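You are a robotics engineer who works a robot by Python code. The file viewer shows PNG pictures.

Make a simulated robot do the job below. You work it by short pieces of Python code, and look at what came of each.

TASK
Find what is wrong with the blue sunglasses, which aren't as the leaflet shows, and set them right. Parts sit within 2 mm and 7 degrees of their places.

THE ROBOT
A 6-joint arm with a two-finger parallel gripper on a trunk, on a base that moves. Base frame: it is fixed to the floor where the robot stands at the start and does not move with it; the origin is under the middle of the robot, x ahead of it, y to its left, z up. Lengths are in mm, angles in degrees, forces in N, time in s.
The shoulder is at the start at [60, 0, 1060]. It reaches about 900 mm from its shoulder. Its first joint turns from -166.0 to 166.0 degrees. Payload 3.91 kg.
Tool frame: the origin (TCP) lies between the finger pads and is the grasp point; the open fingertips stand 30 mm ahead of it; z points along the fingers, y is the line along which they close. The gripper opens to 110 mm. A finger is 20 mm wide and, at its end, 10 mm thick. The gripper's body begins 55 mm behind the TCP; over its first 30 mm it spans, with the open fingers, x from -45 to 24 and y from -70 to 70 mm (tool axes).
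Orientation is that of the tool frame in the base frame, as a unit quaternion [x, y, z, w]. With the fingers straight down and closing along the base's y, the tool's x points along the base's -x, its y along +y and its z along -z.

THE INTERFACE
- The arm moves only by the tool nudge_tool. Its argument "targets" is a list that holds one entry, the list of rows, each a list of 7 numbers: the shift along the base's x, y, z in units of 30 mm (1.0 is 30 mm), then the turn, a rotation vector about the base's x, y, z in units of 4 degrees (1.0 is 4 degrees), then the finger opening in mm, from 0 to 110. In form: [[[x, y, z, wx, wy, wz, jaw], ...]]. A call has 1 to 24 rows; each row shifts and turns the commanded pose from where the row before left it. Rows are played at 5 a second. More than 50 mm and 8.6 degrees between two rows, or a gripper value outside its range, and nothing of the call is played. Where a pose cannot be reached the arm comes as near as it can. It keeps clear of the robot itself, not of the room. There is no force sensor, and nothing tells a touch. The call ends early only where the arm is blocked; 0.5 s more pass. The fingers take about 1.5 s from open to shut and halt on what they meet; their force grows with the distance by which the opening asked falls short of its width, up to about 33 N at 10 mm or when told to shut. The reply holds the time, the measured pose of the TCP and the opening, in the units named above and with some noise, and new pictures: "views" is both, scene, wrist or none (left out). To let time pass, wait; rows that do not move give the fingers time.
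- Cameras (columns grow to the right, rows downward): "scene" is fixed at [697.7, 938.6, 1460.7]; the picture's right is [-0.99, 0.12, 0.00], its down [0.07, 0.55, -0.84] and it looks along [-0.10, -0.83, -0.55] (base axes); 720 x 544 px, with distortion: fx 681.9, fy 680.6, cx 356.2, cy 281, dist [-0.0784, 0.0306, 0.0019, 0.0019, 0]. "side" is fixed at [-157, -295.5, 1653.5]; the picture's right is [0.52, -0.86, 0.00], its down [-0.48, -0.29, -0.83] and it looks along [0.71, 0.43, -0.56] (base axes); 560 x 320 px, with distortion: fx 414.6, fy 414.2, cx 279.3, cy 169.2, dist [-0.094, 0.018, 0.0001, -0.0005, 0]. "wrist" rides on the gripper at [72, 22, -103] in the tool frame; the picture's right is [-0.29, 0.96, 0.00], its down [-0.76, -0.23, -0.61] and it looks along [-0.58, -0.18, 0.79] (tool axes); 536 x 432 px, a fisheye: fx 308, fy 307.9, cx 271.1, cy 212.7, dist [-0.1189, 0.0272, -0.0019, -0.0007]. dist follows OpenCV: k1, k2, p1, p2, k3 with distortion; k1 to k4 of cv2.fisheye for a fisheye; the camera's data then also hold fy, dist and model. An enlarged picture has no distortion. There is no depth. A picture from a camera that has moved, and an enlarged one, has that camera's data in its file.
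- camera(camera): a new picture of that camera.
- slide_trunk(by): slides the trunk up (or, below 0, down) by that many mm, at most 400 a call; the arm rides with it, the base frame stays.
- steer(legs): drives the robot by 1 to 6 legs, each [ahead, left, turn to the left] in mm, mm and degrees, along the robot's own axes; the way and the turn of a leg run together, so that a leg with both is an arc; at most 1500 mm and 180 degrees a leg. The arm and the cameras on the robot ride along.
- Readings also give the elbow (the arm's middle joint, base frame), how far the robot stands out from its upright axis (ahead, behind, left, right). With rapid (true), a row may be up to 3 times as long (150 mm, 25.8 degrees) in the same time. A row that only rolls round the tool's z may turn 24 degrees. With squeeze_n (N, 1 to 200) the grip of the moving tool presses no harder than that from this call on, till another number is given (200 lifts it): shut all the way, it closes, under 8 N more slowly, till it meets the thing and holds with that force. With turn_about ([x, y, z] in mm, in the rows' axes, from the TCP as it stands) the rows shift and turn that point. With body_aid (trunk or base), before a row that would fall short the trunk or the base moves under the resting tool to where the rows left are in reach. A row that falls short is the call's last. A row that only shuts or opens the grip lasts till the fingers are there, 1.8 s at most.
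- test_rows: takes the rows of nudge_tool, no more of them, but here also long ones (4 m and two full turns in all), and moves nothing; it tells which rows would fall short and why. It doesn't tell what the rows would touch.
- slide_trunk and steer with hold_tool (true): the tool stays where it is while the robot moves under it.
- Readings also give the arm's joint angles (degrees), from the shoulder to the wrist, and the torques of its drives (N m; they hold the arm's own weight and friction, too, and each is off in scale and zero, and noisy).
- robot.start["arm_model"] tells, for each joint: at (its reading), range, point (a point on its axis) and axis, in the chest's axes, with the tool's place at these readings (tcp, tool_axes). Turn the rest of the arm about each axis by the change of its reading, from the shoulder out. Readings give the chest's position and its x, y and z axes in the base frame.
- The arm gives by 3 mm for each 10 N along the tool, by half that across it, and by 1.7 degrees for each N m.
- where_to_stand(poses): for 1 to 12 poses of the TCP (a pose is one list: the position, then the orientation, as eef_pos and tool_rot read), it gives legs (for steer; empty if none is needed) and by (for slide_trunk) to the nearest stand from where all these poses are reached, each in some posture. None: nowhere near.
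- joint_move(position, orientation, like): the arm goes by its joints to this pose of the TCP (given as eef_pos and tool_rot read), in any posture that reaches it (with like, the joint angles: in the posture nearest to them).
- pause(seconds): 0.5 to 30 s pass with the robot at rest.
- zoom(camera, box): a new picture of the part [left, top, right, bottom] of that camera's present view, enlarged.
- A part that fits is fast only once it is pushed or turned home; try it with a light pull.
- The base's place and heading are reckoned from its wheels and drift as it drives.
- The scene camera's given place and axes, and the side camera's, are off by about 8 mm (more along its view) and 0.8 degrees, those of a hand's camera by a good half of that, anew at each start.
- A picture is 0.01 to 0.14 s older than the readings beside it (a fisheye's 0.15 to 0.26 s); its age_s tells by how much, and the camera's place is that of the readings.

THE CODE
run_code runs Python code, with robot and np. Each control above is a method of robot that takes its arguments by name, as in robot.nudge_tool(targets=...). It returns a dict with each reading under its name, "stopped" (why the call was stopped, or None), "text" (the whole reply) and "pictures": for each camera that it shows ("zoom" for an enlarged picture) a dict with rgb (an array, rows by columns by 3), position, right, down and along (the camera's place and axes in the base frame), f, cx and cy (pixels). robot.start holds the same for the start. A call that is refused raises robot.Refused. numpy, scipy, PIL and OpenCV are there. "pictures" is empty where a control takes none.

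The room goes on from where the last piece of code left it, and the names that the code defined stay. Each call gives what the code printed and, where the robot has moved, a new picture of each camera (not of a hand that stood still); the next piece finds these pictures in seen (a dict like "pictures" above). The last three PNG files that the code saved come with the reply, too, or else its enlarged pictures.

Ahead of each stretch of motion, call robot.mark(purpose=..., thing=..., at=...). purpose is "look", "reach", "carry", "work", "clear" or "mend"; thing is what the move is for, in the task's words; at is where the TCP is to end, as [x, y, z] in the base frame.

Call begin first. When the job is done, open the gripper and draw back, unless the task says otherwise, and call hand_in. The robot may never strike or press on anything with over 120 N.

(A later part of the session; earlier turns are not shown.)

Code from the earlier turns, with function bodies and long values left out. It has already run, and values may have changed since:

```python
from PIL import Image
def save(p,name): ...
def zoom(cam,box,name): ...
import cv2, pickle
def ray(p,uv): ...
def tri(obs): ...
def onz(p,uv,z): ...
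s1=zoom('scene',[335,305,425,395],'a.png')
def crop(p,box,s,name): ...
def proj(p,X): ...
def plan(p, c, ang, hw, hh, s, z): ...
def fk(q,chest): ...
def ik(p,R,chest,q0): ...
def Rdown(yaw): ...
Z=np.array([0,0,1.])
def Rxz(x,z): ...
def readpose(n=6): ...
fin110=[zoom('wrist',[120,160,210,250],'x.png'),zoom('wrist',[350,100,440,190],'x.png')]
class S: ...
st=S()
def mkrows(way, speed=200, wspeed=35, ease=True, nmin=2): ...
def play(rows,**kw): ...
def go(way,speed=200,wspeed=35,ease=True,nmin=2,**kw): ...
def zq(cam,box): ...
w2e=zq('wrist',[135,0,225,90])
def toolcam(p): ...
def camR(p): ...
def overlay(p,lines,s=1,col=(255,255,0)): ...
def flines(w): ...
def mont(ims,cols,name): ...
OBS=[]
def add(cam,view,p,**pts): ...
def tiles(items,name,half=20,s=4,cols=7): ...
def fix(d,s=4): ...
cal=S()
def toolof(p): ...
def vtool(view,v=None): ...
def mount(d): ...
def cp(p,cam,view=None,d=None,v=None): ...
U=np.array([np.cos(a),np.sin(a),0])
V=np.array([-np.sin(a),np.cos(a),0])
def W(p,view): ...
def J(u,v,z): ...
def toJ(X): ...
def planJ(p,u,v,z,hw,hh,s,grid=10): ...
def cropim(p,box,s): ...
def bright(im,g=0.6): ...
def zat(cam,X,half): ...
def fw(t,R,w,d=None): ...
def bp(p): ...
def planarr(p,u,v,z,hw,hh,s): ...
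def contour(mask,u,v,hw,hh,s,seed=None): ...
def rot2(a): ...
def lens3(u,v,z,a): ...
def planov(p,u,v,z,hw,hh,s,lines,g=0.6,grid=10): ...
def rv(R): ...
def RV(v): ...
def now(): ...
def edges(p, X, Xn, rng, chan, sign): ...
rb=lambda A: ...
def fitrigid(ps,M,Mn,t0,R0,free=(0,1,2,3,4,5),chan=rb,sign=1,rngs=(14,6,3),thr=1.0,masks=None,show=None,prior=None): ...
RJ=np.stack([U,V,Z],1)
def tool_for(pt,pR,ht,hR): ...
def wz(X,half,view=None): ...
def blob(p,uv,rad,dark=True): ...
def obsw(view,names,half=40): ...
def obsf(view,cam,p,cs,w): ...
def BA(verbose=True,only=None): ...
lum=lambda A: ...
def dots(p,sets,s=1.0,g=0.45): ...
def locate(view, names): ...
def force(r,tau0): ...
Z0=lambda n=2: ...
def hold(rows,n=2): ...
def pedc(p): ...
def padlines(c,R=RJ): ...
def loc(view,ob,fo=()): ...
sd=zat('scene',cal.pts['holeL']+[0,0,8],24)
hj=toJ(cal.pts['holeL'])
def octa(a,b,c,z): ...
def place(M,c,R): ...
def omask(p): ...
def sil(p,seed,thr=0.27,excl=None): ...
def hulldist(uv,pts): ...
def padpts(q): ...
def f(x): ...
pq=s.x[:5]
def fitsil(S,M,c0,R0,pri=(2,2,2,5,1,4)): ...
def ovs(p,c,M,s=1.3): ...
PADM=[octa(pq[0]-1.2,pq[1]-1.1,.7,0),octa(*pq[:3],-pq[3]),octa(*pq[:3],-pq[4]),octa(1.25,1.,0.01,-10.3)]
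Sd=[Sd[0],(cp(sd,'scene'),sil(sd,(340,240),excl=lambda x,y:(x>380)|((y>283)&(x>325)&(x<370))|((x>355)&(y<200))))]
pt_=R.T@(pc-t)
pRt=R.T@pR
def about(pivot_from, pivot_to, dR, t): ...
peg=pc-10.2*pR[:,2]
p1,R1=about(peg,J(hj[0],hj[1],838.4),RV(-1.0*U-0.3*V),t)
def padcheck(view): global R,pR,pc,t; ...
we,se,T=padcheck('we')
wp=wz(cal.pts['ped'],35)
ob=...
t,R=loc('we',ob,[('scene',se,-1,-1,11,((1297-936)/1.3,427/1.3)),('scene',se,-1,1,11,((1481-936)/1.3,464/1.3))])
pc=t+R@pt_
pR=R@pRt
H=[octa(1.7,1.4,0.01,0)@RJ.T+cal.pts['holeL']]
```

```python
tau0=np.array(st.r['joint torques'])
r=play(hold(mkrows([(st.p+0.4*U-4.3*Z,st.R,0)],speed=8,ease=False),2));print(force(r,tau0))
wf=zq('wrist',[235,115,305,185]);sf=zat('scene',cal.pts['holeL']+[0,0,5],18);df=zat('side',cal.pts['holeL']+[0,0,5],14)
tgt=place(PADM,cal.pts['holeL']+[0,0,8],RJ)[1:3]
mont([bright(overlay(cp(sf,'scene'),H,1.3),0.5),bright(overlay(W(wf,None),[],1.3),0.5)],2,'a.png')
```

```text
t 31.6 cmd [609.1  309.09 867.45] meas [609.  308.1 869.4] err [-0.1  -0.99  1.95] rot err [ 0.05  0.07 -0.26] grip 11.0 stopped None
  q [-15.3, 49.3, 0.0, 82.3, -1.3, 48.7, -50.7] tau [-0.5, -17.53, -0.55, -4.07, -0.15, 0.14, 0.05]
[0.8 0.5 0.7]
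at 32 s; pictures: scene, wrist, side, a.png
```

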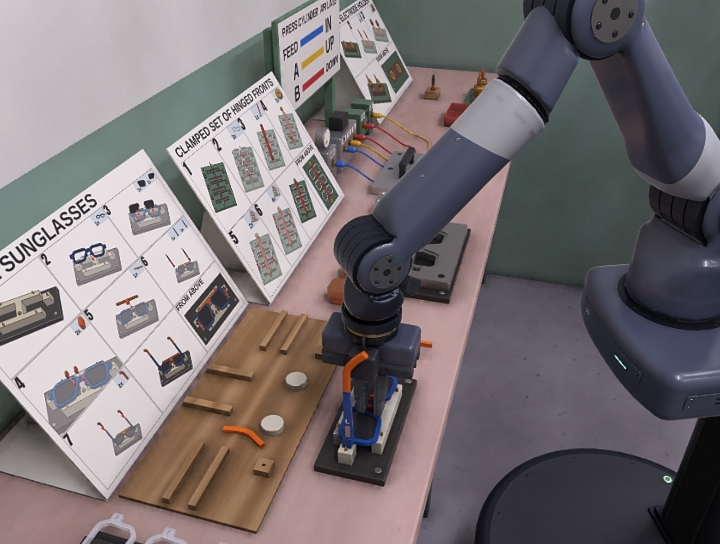

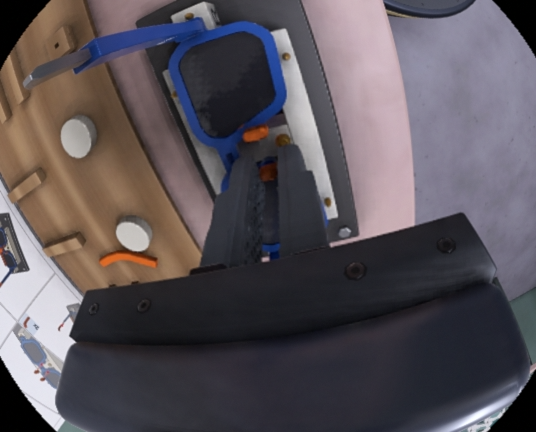

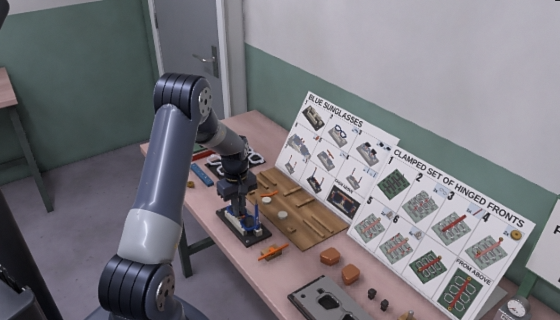

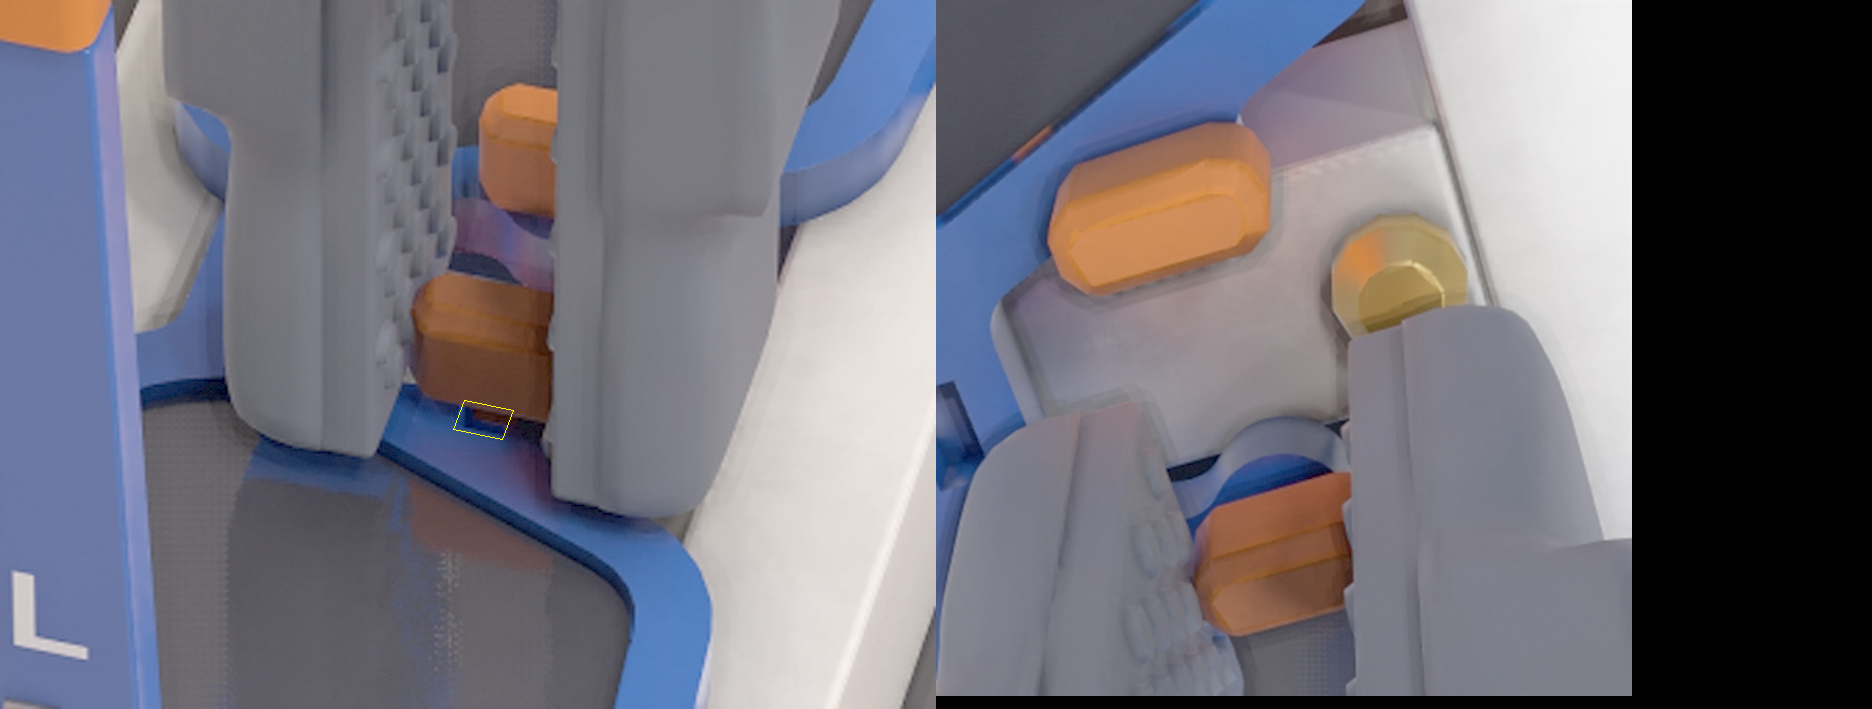

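```python
mont([bright(cropim(p,(290,180,470,380),4),0.45) for p in (se,sf)]+[bright(cropim(df,(190,80,370,280),4),0.45)],3,'a.png')
s_=zat('scene',J(-10,0,838),55);bright(Image.fromarray(s_['rgb'])).save('b.png')
for box in [(370,50,430,170),(60,250,200,400)]:
    A=[cv2.cvtColor(p['rgb'][box[1]:box[3],box[0]:box[2]],cv2.COLOR_RGB2GRAY).astype(np.float32) for p in (se,sf)];print(cv2.phaseCorrelate(*A))
print(sf['f']/np.linalg.norm(sf['position']-cal.pts['holeL']))
```

```text
((1.342884218349905, -2.199806814092341), 0.7676705805460612)
((0.43200399349932184, -1.1424717457801847), 0.3448541816075643)
11.40681498949532
at 32 s; pictures: b.png
```

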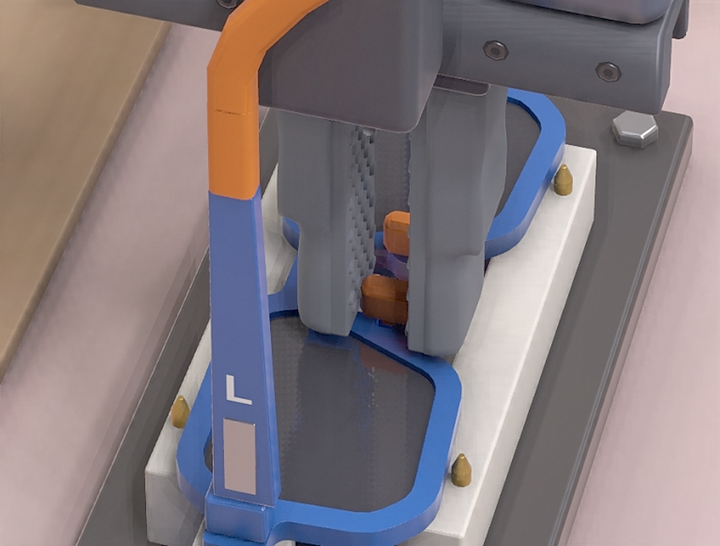

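View /workdir/runs/start0/a.png

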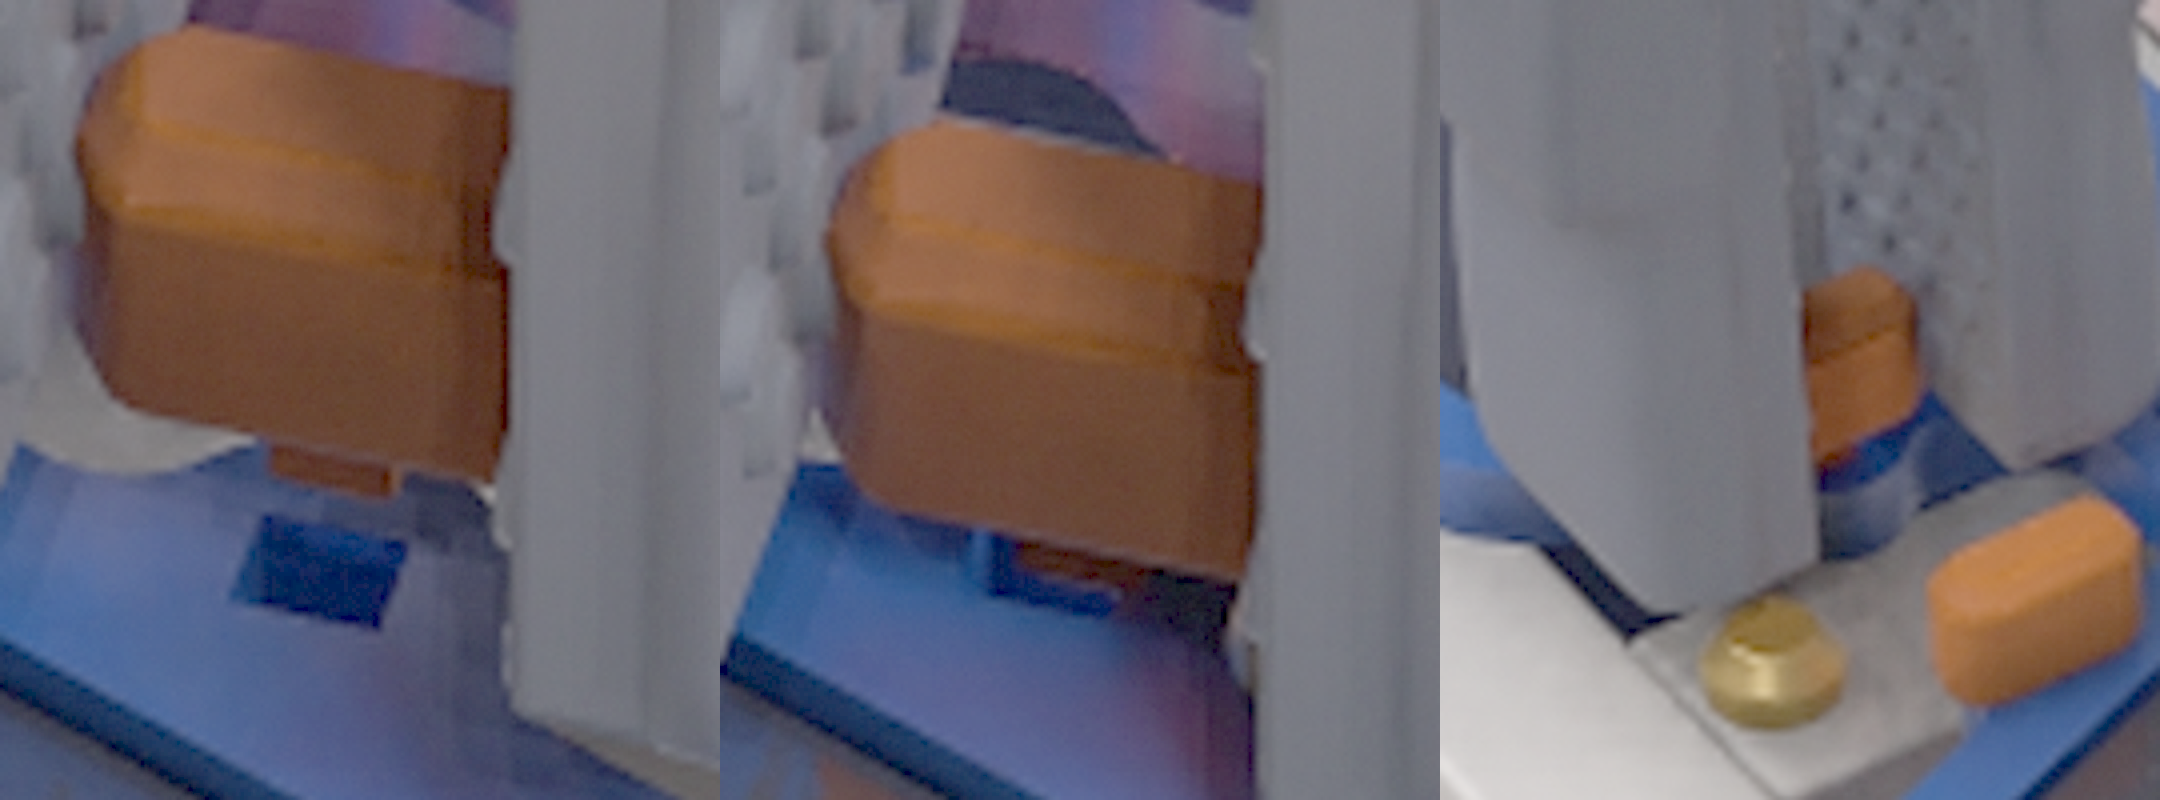

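```python
r=play(hold(mkrows([(st.p+0.7*U+0.8*V-0.3*Z,st.R,0)],nmin=2,ease=False),2));print(force(r,tau0))
wg=zq('wrist',[235,115,305,185]);sg=zat('scene',cal.pts['holeL']+[0,0,5],18)
mont([bright(cropim(p,(290,180,470,380),4),0.45) for p in (sf,sg)],2,'c.png')
```

```text
t 32.5 cmd [610.06 309.55 867.15] meas [609.9 310.1 868.6] err [-0.16  0.55  1.45] rot err [ 0.15  0.13 -0.26] grip 11.0 stopped None
  q [-15.4, 49.5, 0.0, 82.1, -1.3, 48.8, -50.6] tau [-0.36, -18.34, -0.59, -4.76, -0.05, 0.08, -0.01]
[ 0.2  0.3 -0.7]
at 33 s; pictures: scene, wrist, side, c.png
```

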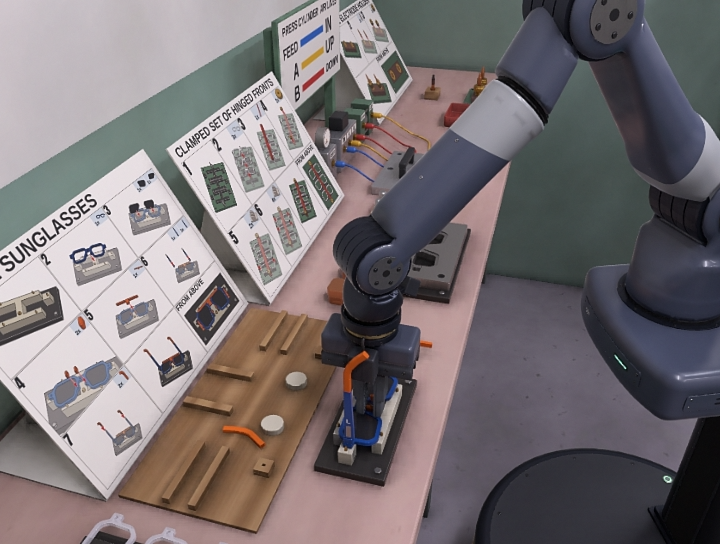

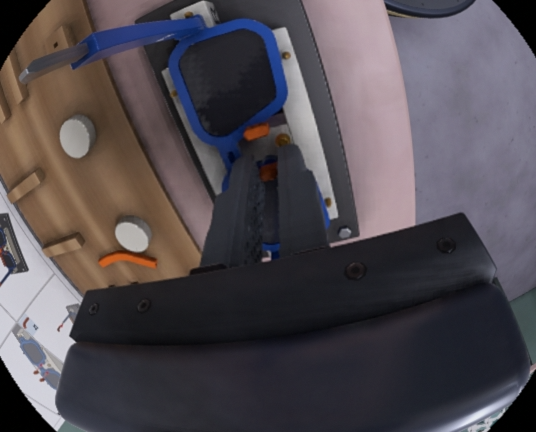

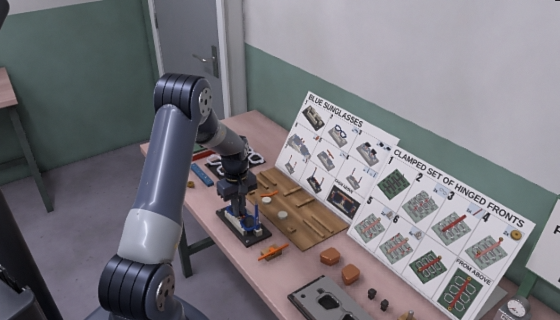

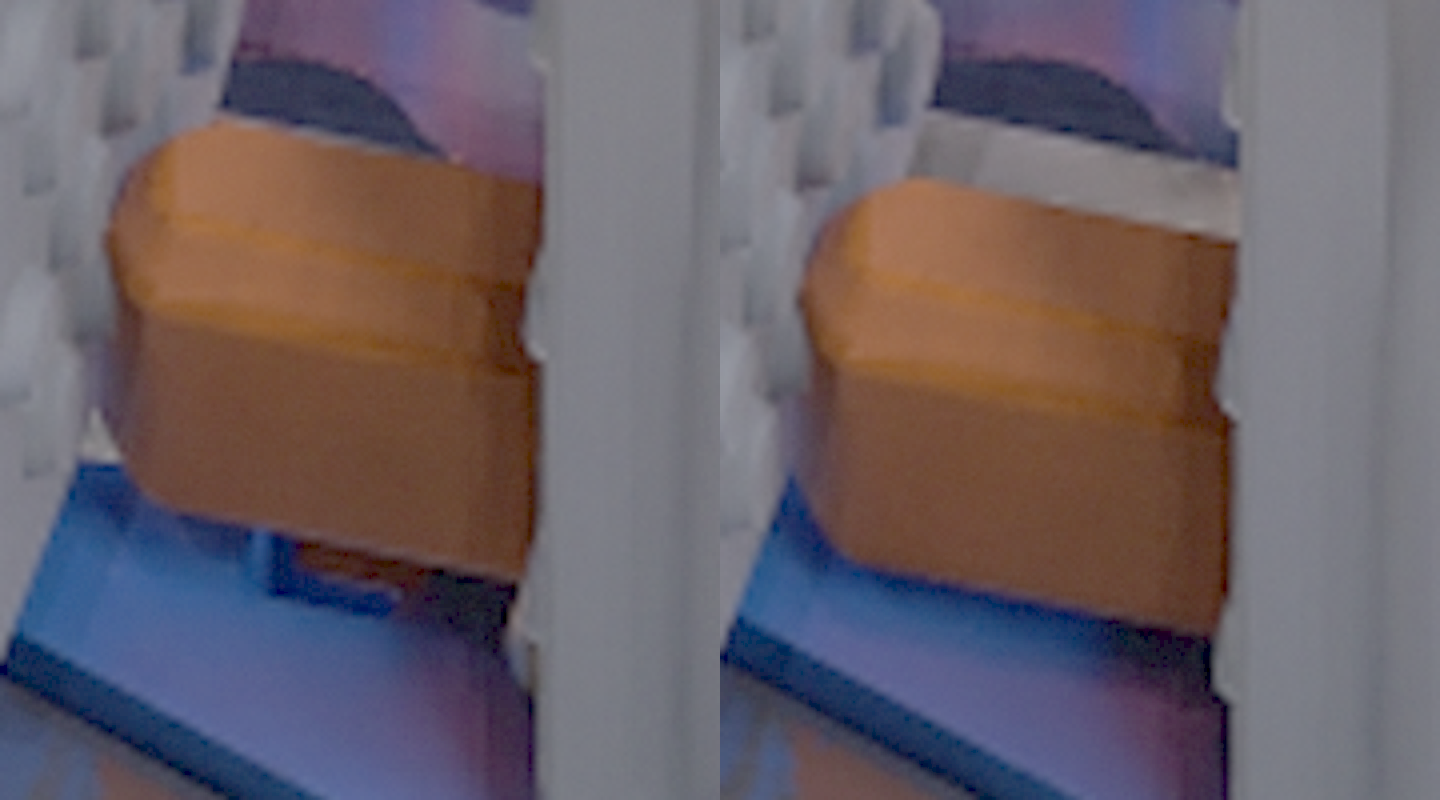

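```python
robot.mark(purpose='work',thing='left nose pad of the blue sunglasses',at=list(map(float,J(hj[0],hj[1],867))))
pre=st.p.copy()
r=play(hold(mkrows([(st.p-7.5*Z,st.R,0)],speed=10,ease=False),2));print(force(r,tau0))
wh=zq('wrist',[235,115,305,185]);sh=zat('scene',cal.pts['holeL']+[0,0,5],18);dh=zat('side',cal.pts['holeL']+[0,0,5],14)
tgt=place(PADM,cal.pts['holeL']+[0,0,8],RJ)[:3]+place(PADM,J(-17.2,-10.9,hj[2]+8),RJ)[:3]
mont([bright(overlay(cp(sh,'scene'),tgt,1.3),0.5),bright(overlay(cp(dh,'side'),tgt,1.6),0.5)],2,'a.png')
```

```text
t 33.8 cmd [610.06 309.55 859.65] meas [611.2 308.2 866.5] err [ 1.14 -1.35  6.85] rot err [ 0.28  0.35 -0.1 ] grip 11.0 stopped None
  q [-15.1, 49.9, 0.0, 81.6, -0.7, 48.9, -51.3] tau [-0.57, -11.42, -0.62, -2.62, -0.18, -0.75, 0.02]
[-2.3 -2.  14.8]
at 34 s; pictures: scene, wrist, side, a.png
```

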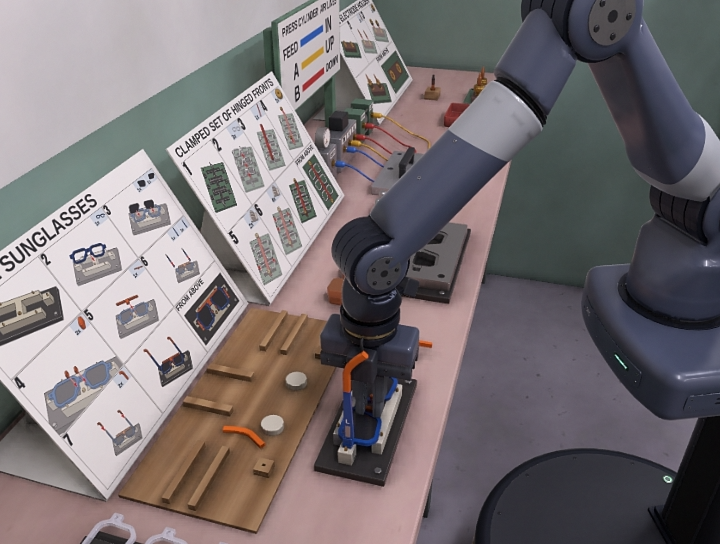

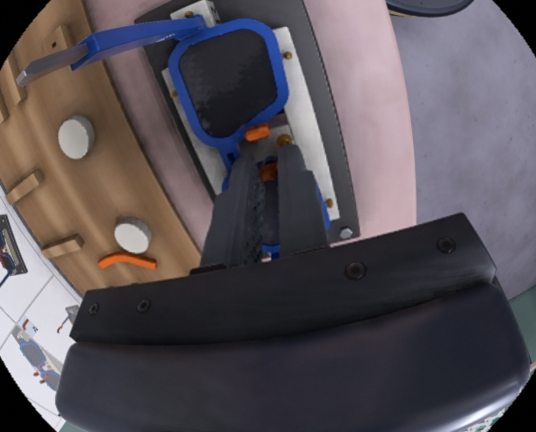

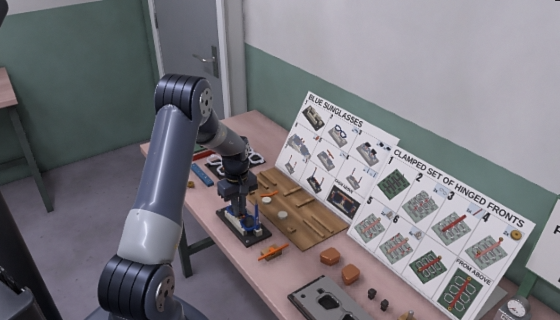

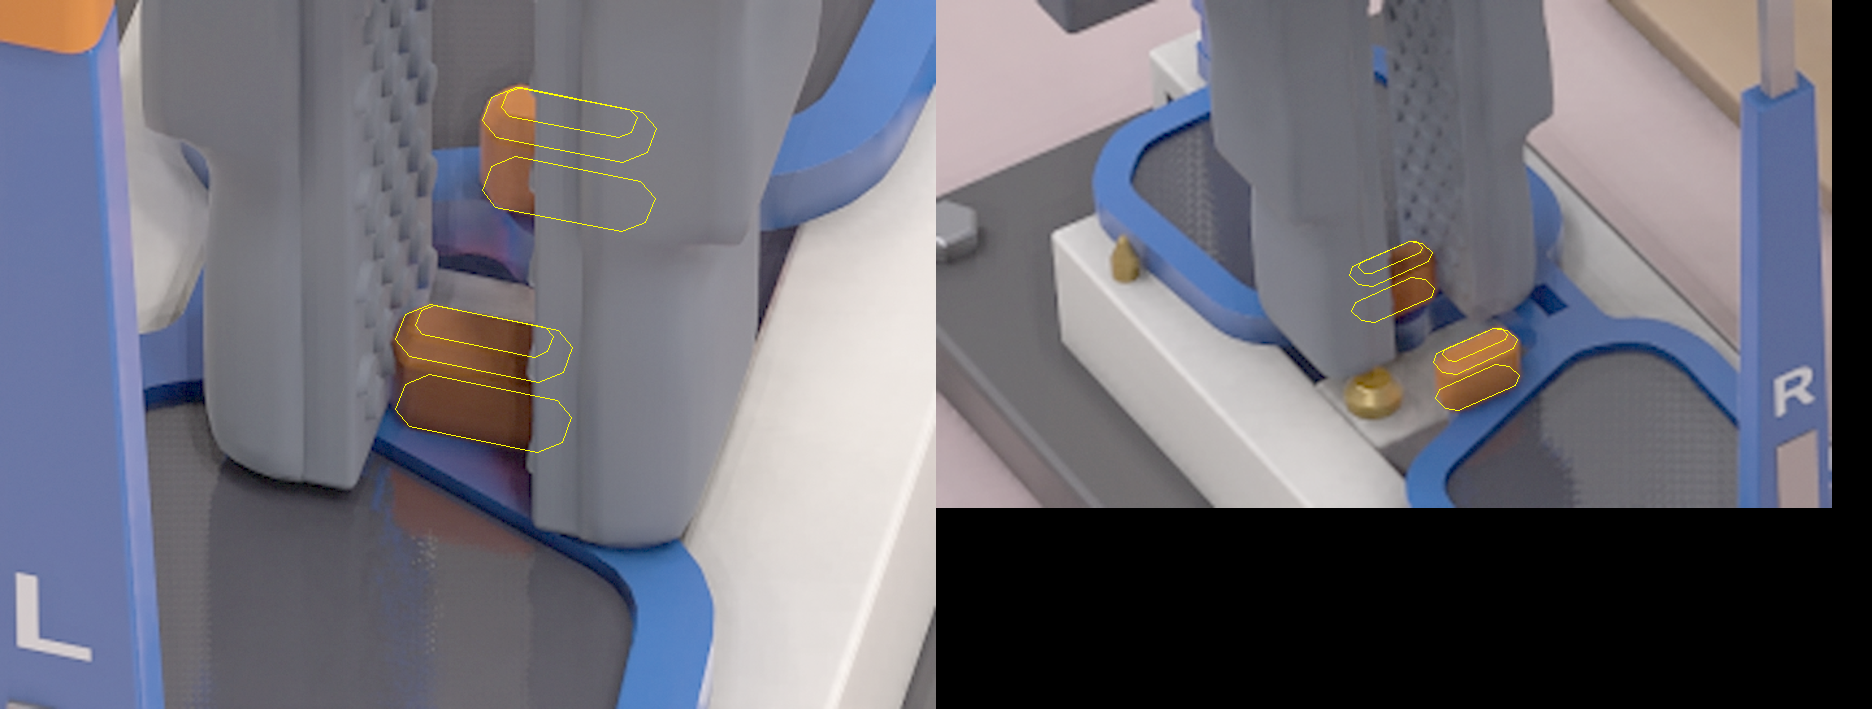

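```python
sA=zat('scene',J(-10,0,850),55)
r=play(hold(mkrows([(pre+1.8*Z,st.R,0)],speed=15,ease=False),2));print(force(r,tau0))
sB=zat('scene',J(-10,0,850),55);si=zat('scene',cal.pts['holeL']+[0,0,5],18)
def flick(pa,pb,name):
    a_=cv2.cvtColor(pa['rgb'],cv2.COLOR_RGB2GRAY);b_=cv2.cvtColor(pb['rgb'],cv2.COLOR_RGB2GRAY)
    bright(Image.fromarray(np.dstack([a_,b_,b_])),0.6).resize((int(a_.shape[1]*1.5),int(a_.shape[0]*1.5)),Image.BICUBIC).save(name)
flick(sA,sB,'a.png');flick(sh,si,'b.png')
```

```text
t 35.1 cmd [610.06 309.55 868.95] meas [610.3 310.7 869.6] err [0.24 1.15 0.65] rot err [-0.01  0.16 -0.42] grip 11.0 stopped None
  q [-15.4, 49.4, 0.0, 82.0, -1.3, 49.0, -50.6] tau [-0.31, -17.46, -0.55, -5.06, 0.01, 0.06, -0.05]
[-1.  -0.6  1.5]
at 35 s; pictures: scene, wrist, side, a.png, b.png
```

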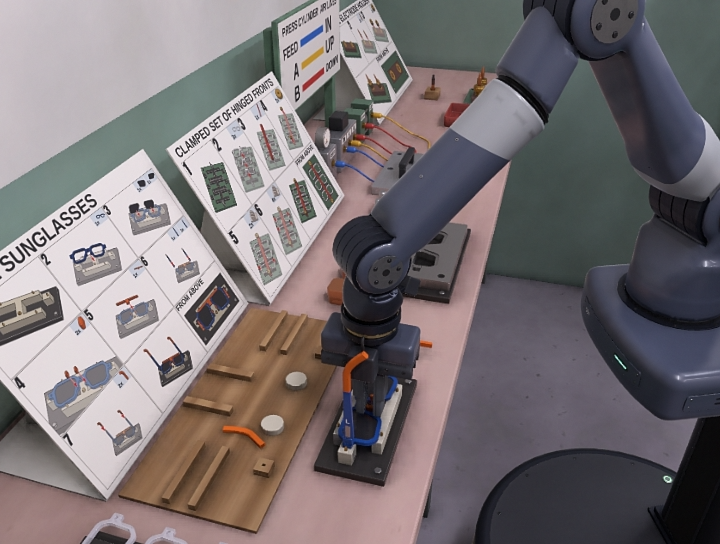

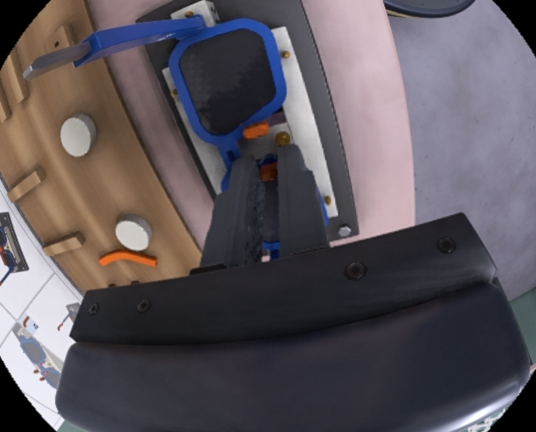

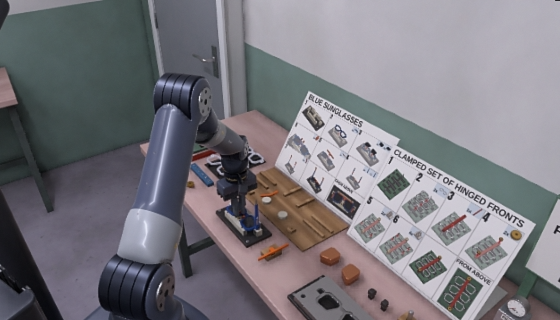

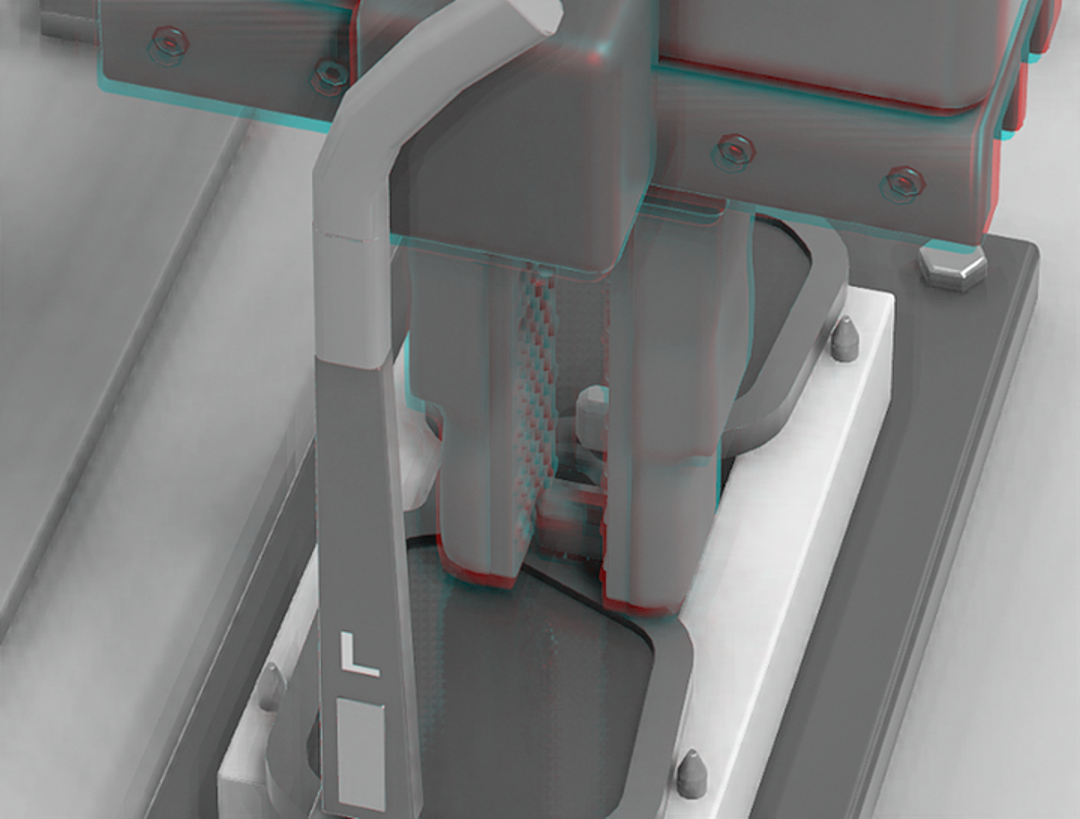

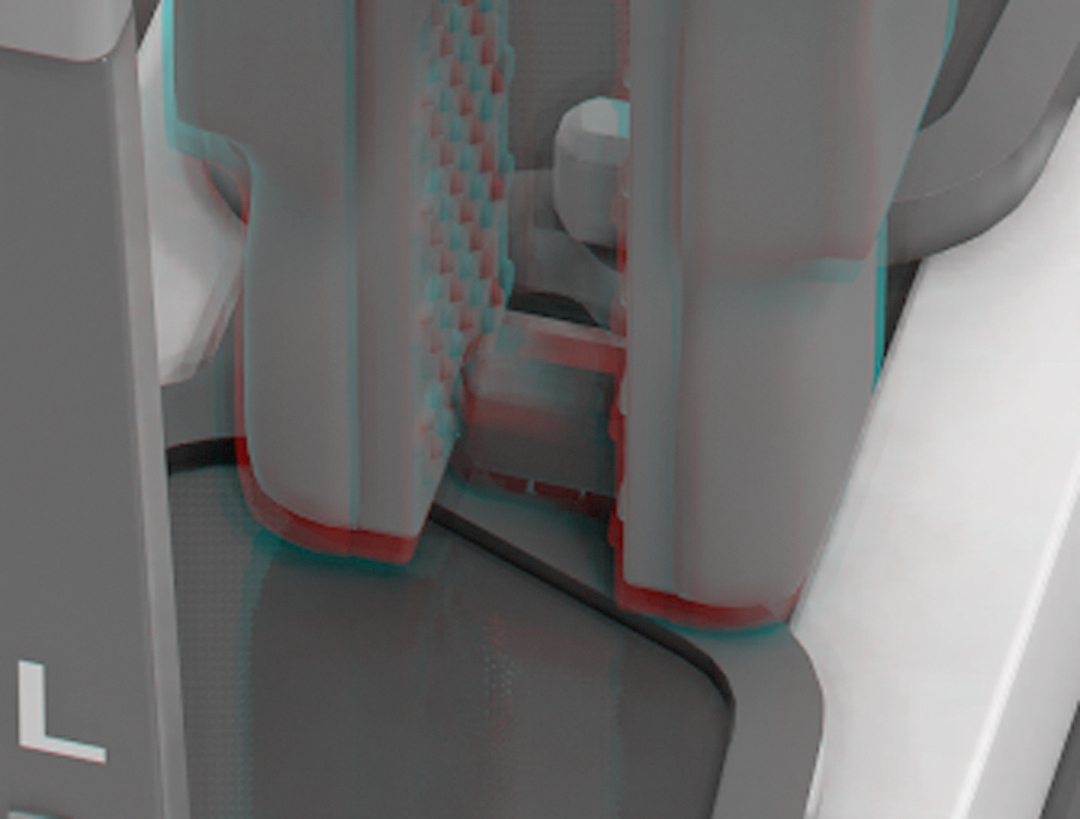

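```python
robot.mark(purpose='mend',thing='left nose pad of the blue sunglasses',at=list(map(float,J(hj[0],hj[1],874.5))))
r=play(mkrows([(pre-1.5*Z,st.R,0)],speed=15,ease=False)+[[0,0,0,0,0,0,0],[0,0,0,0,0,0,16]])
Rq=RV([0,-0.15,0.2])@Rdown(246.9)
top=pre+11.5*Z+0.4*V
r=play(mkrows([(top,Rq,16)],speed=30,ease=False)+[[0,0,0,0,0,0,0]],squeeze_n=20)
tau0=np.array(r['joint torques']);now()
sj=zat('scene',cal.pts['holeL']+[0,0,5],18);dj=zat('side',cal.pts['holeL']+[0,0,5],14)
mont([bright(overlay(cp(sj,'scene'),tgt,1.3),0.5),bright(overlay(cp(dj,'side'),tgt,1.6),0.5)],2,'a.png')
```

```text
t 36.2 cmd [610.06 309.55 865.65] meas [611.2 309.2 868.3] err [ 1.14 -0.35  2.65] rot err [-0.01  0.16 -0.42] grip 15.7 stopped None
  q [-15.3, 49.7, 0.0, 81.9, -1.3, 48.8, -50.7] tau [-0.48, -17.36, -0.52, -4.39, 0.02, 0.19, -0.04]
t 38.0 cmd [610.22 309.92 878.65] meas [609.1 309.9 879.5] err [-1.12 -0.02  0.85] rot err [ 0.03 -0.1  -0.36] grip 0.1 stopped None
  q [-15.1, 48.0, 0.0, 82.3, -0.1, 49.4, -51.8] tau [-0.62, -17.35, -0.48, -5.03, -0.11, 0.02, 0.04]
cam-read [610.79 309.55 879.6 ] J [-17.77  11.21 879.6 ] read J [-19.46  10.87 879.5 ] cmd J [-18.44  11.33 878.65] rot err [-0.01 -0.1  -0.35]
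at 38 s; pictures: scene, wrist, side, a.png
```

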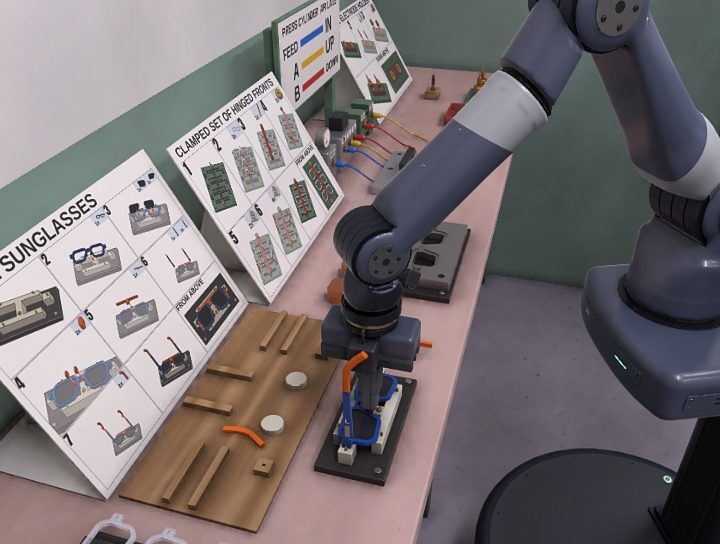

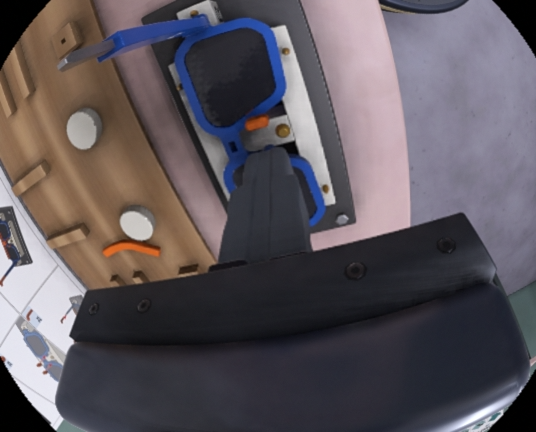

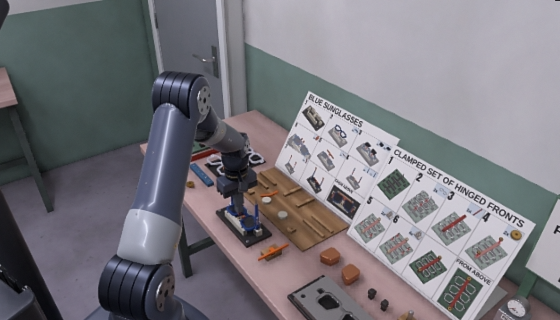

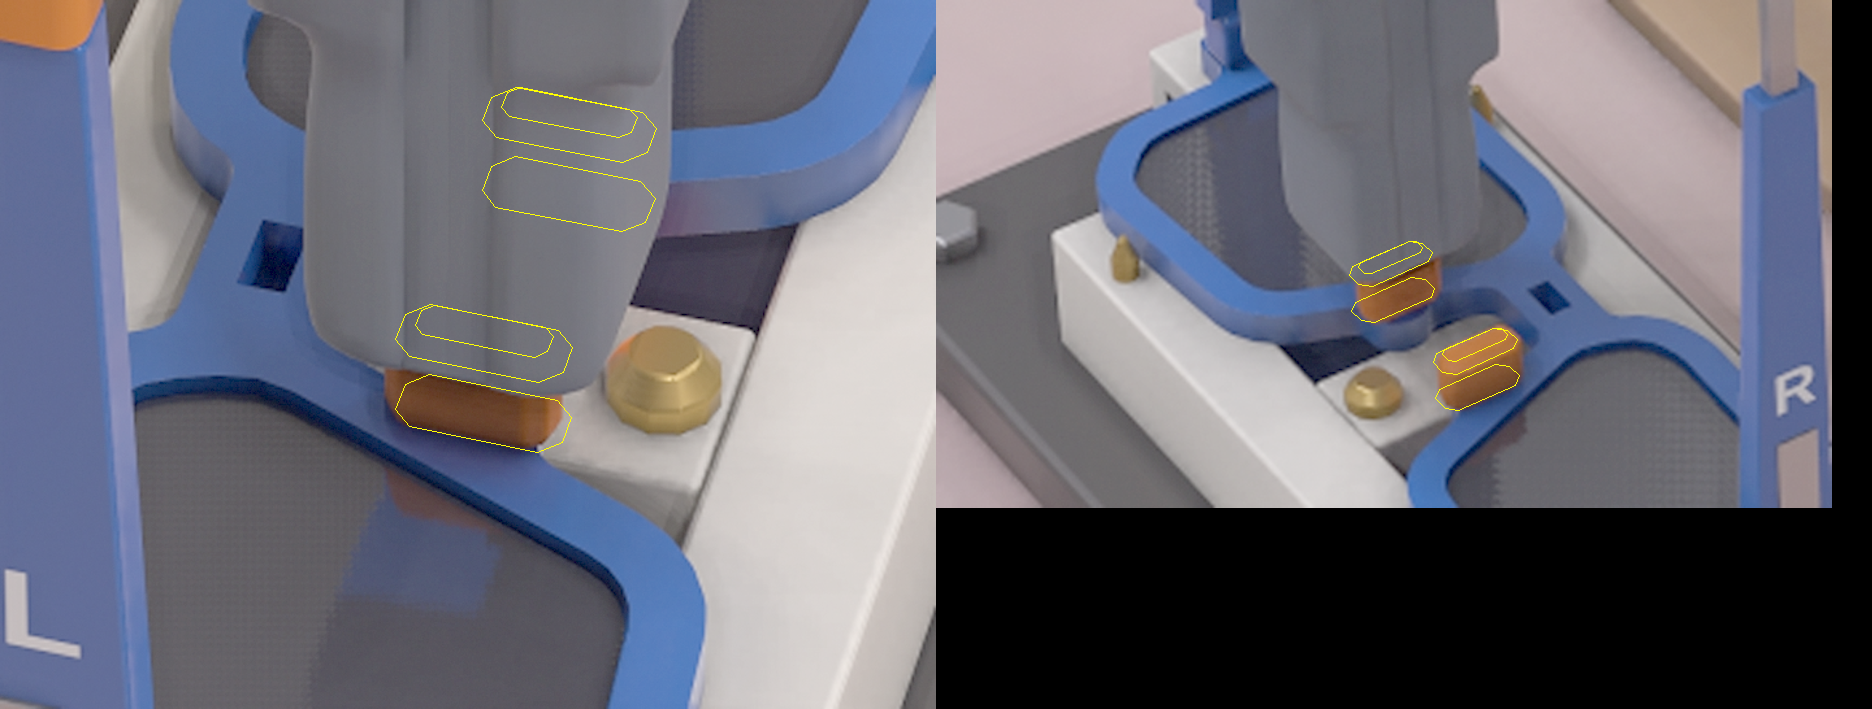

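```python
r=play(hold(mkrows([(st.p+0.5*U-5*Z,st.R,0),(st.p+0.5*U-14*Z,st.R,0)],speed=14,ease=False),2));print(force(r,tau0))
sk=zat('scene',cal.pts['holeL']+[0,0,5],18);dk=zat('side',cal.pts['holeL']+[0,0,5],14)
mont([bright(overlay(cp(sk,'scene'),[],1.3),0.5),bright(overlay(cp(dk,'side'),[],1.6),0.5)],2,'a.png')
flick(dj,dk,'b.png')
```

```text
t 39.7 cmd [610.68 309.73 864.65] meas [610.4 308.8 873.8] err [-0.28 -0.93  9.15] rot err [ 0.09 -0.2  -0.36] grip 0.1 stopped None
  q [-14.9, 48.8, 0.0, 82.0, 0.0, 48.7, -51.9] tau [0.21, -8.83, -0.55, -2.21, -0.22, -0.7, -0.05]
[-3.8 -1.  18.7]
at 40 s; pictures: scene, wrist, side, a.png, b.png
```

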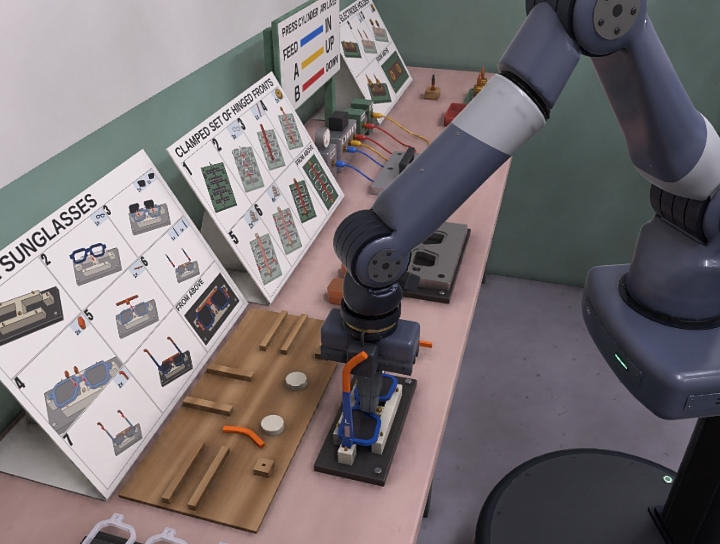

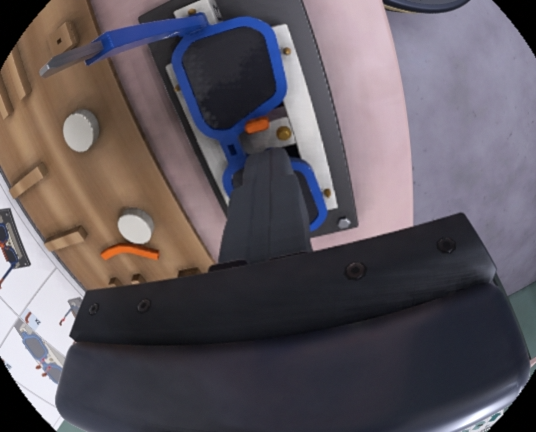

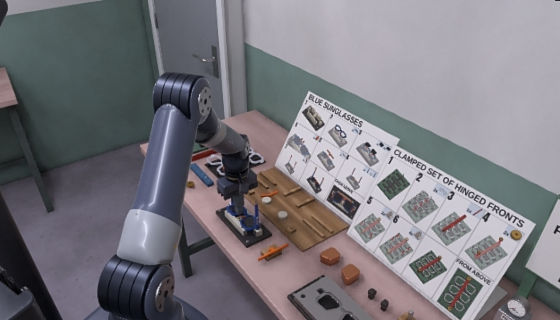

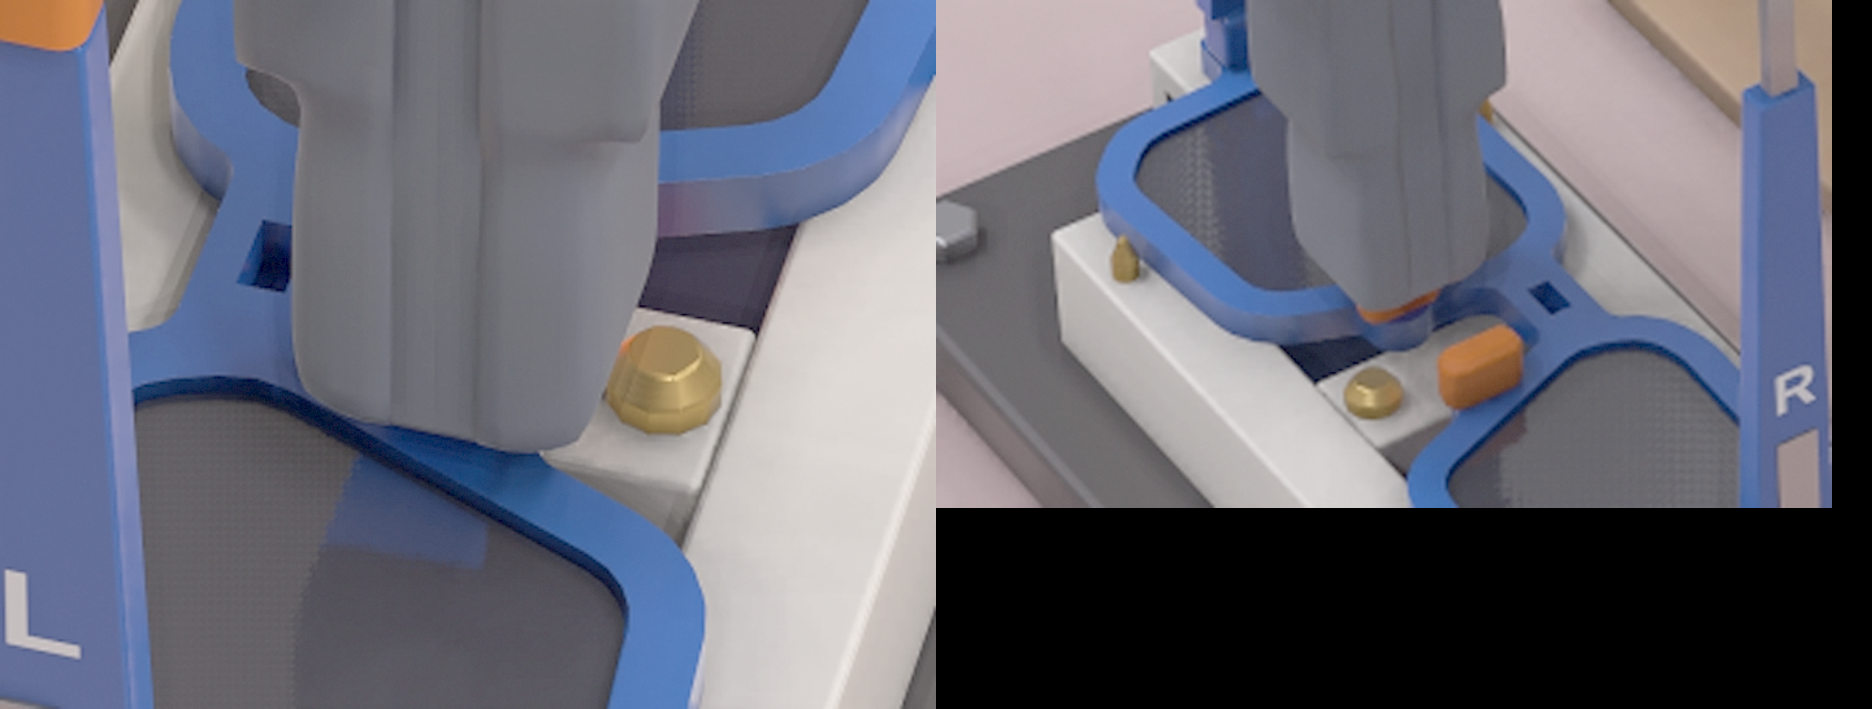

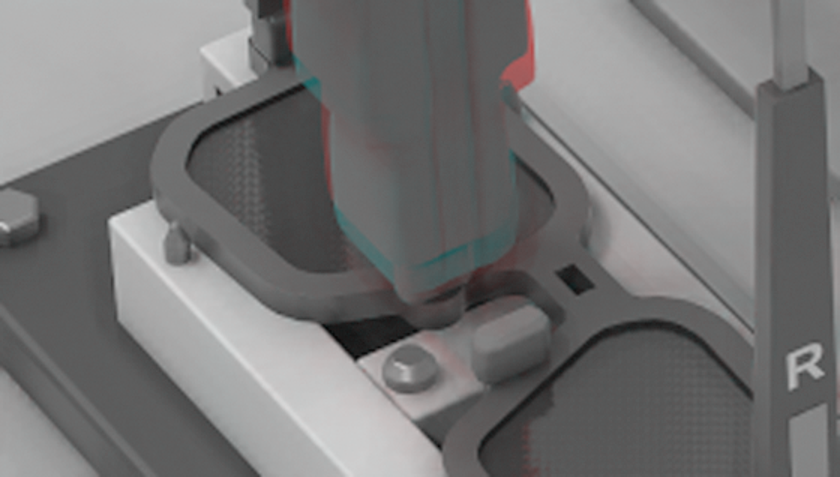

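```python
db=zat('side',J(-15,-165,820),34)
print(toJ(tri([(cp(s1,'scene'),(455,233)),(W(w2e,'w2'),(866-536,667-536))])[0]))
ims=[bright(planJ(p,-15,-160,824,28,62,6)) for p in (cp(s1,'scene'),cp(db,'side'),W(fin110[0],'w1'),W(w2e,'w2'))]
mont(ims,4,'a.png')
```

```text
[ -15.28 -148.67  825.  ]
at 40 s; pictures: a.png
```

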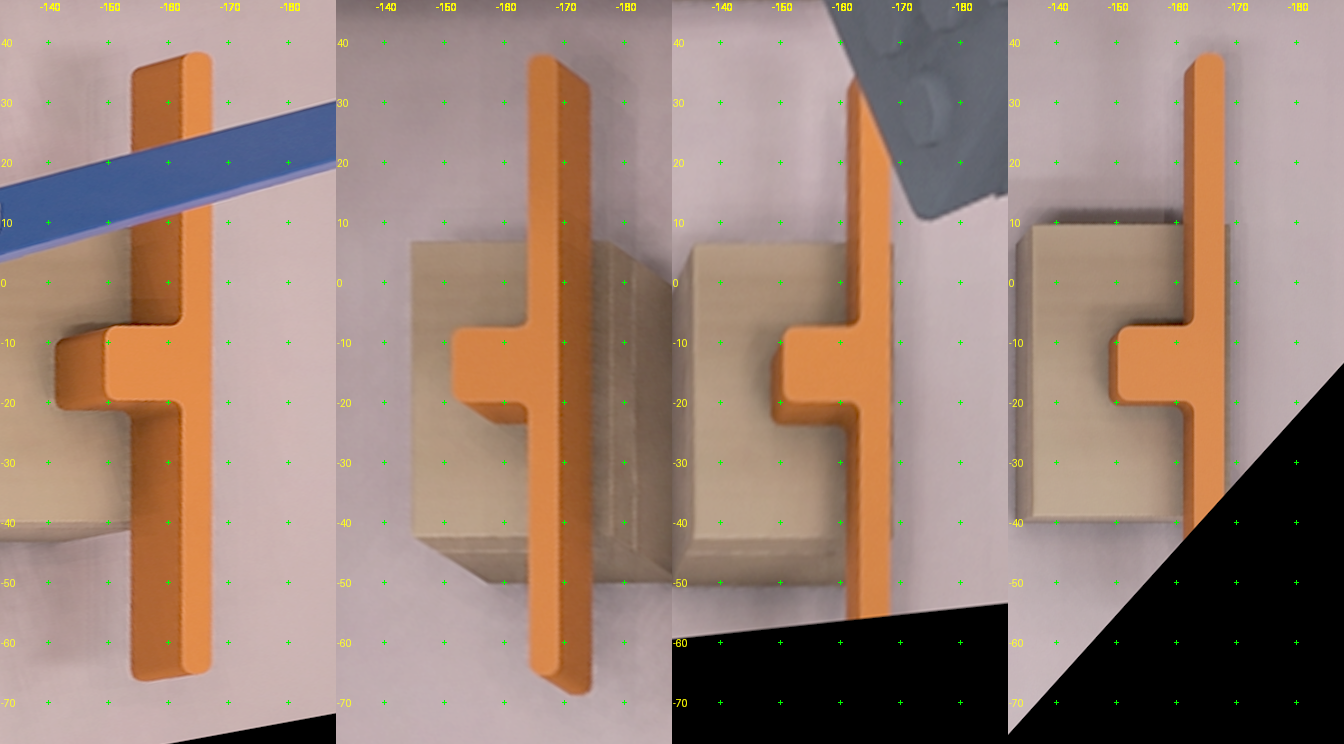

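```python
robot.mark(purpose='reach',thing='brow bar of the blue sunglasses',at=list(map(float,J(-32.3,-165.6,848.5))))
Rb=RV([0,-0.1,0.2])@Rdown(156.9)
rows=mkrows([(J(-18,9,900),st.R,4),(J(-25,-5,975),Rdown(240),14),(J(-38,-70,1000),Rdown(205),16),(J(-36,-150,965),Rdown(168),16),(J(-33,-165.6,905),Rb,16),(J(-32.8,-165.6,864),Rb,16)],speed=150,wspeed=38)
print(len(rows),robot.test_rows(targets=[rows])['text'])
print(np.abs(np.array(rows)[:,3:6]).max()*4)
r=play(hold(rows,2))
now()
wk=zq('wrist',[200,80,340,220]);sk=zat('scene',J(-15,-160,828),46);dk=zat('side',J(-15,-160,828),34)
mont([bright(Image.fromarray(p['rgb'])) for p in (wk,sk,dk)],2,'a.png')
```

```text
19 every row is in reach
7.440829190408195
t 44.0 cmd [527.65 152.79 864.  ] meas [527.6 152.7 865.1] err [-0.05 -0.09  1.1 ] rot err [ 0.29 -0.19 -0.28] grip 15.9 stopped None
  q [4.5, 40.2, 0.0, 102.9, 0.3, 36.5, 18.3] tau [-0.86, -14.29, -0.47, -3.26, -0.08, 0.0, 0.01]
cam-read [528.32 151.96 866.01] J [ -31.86 -166.1   866.01] read J [ -32.81 -165.7   865.1 ] cmd J [ -32.8 -165.6  864. ] rot err [ 0.15 -0.13 -0.32]
at 44 s; pictures: scene, wrist, side, a.png
```

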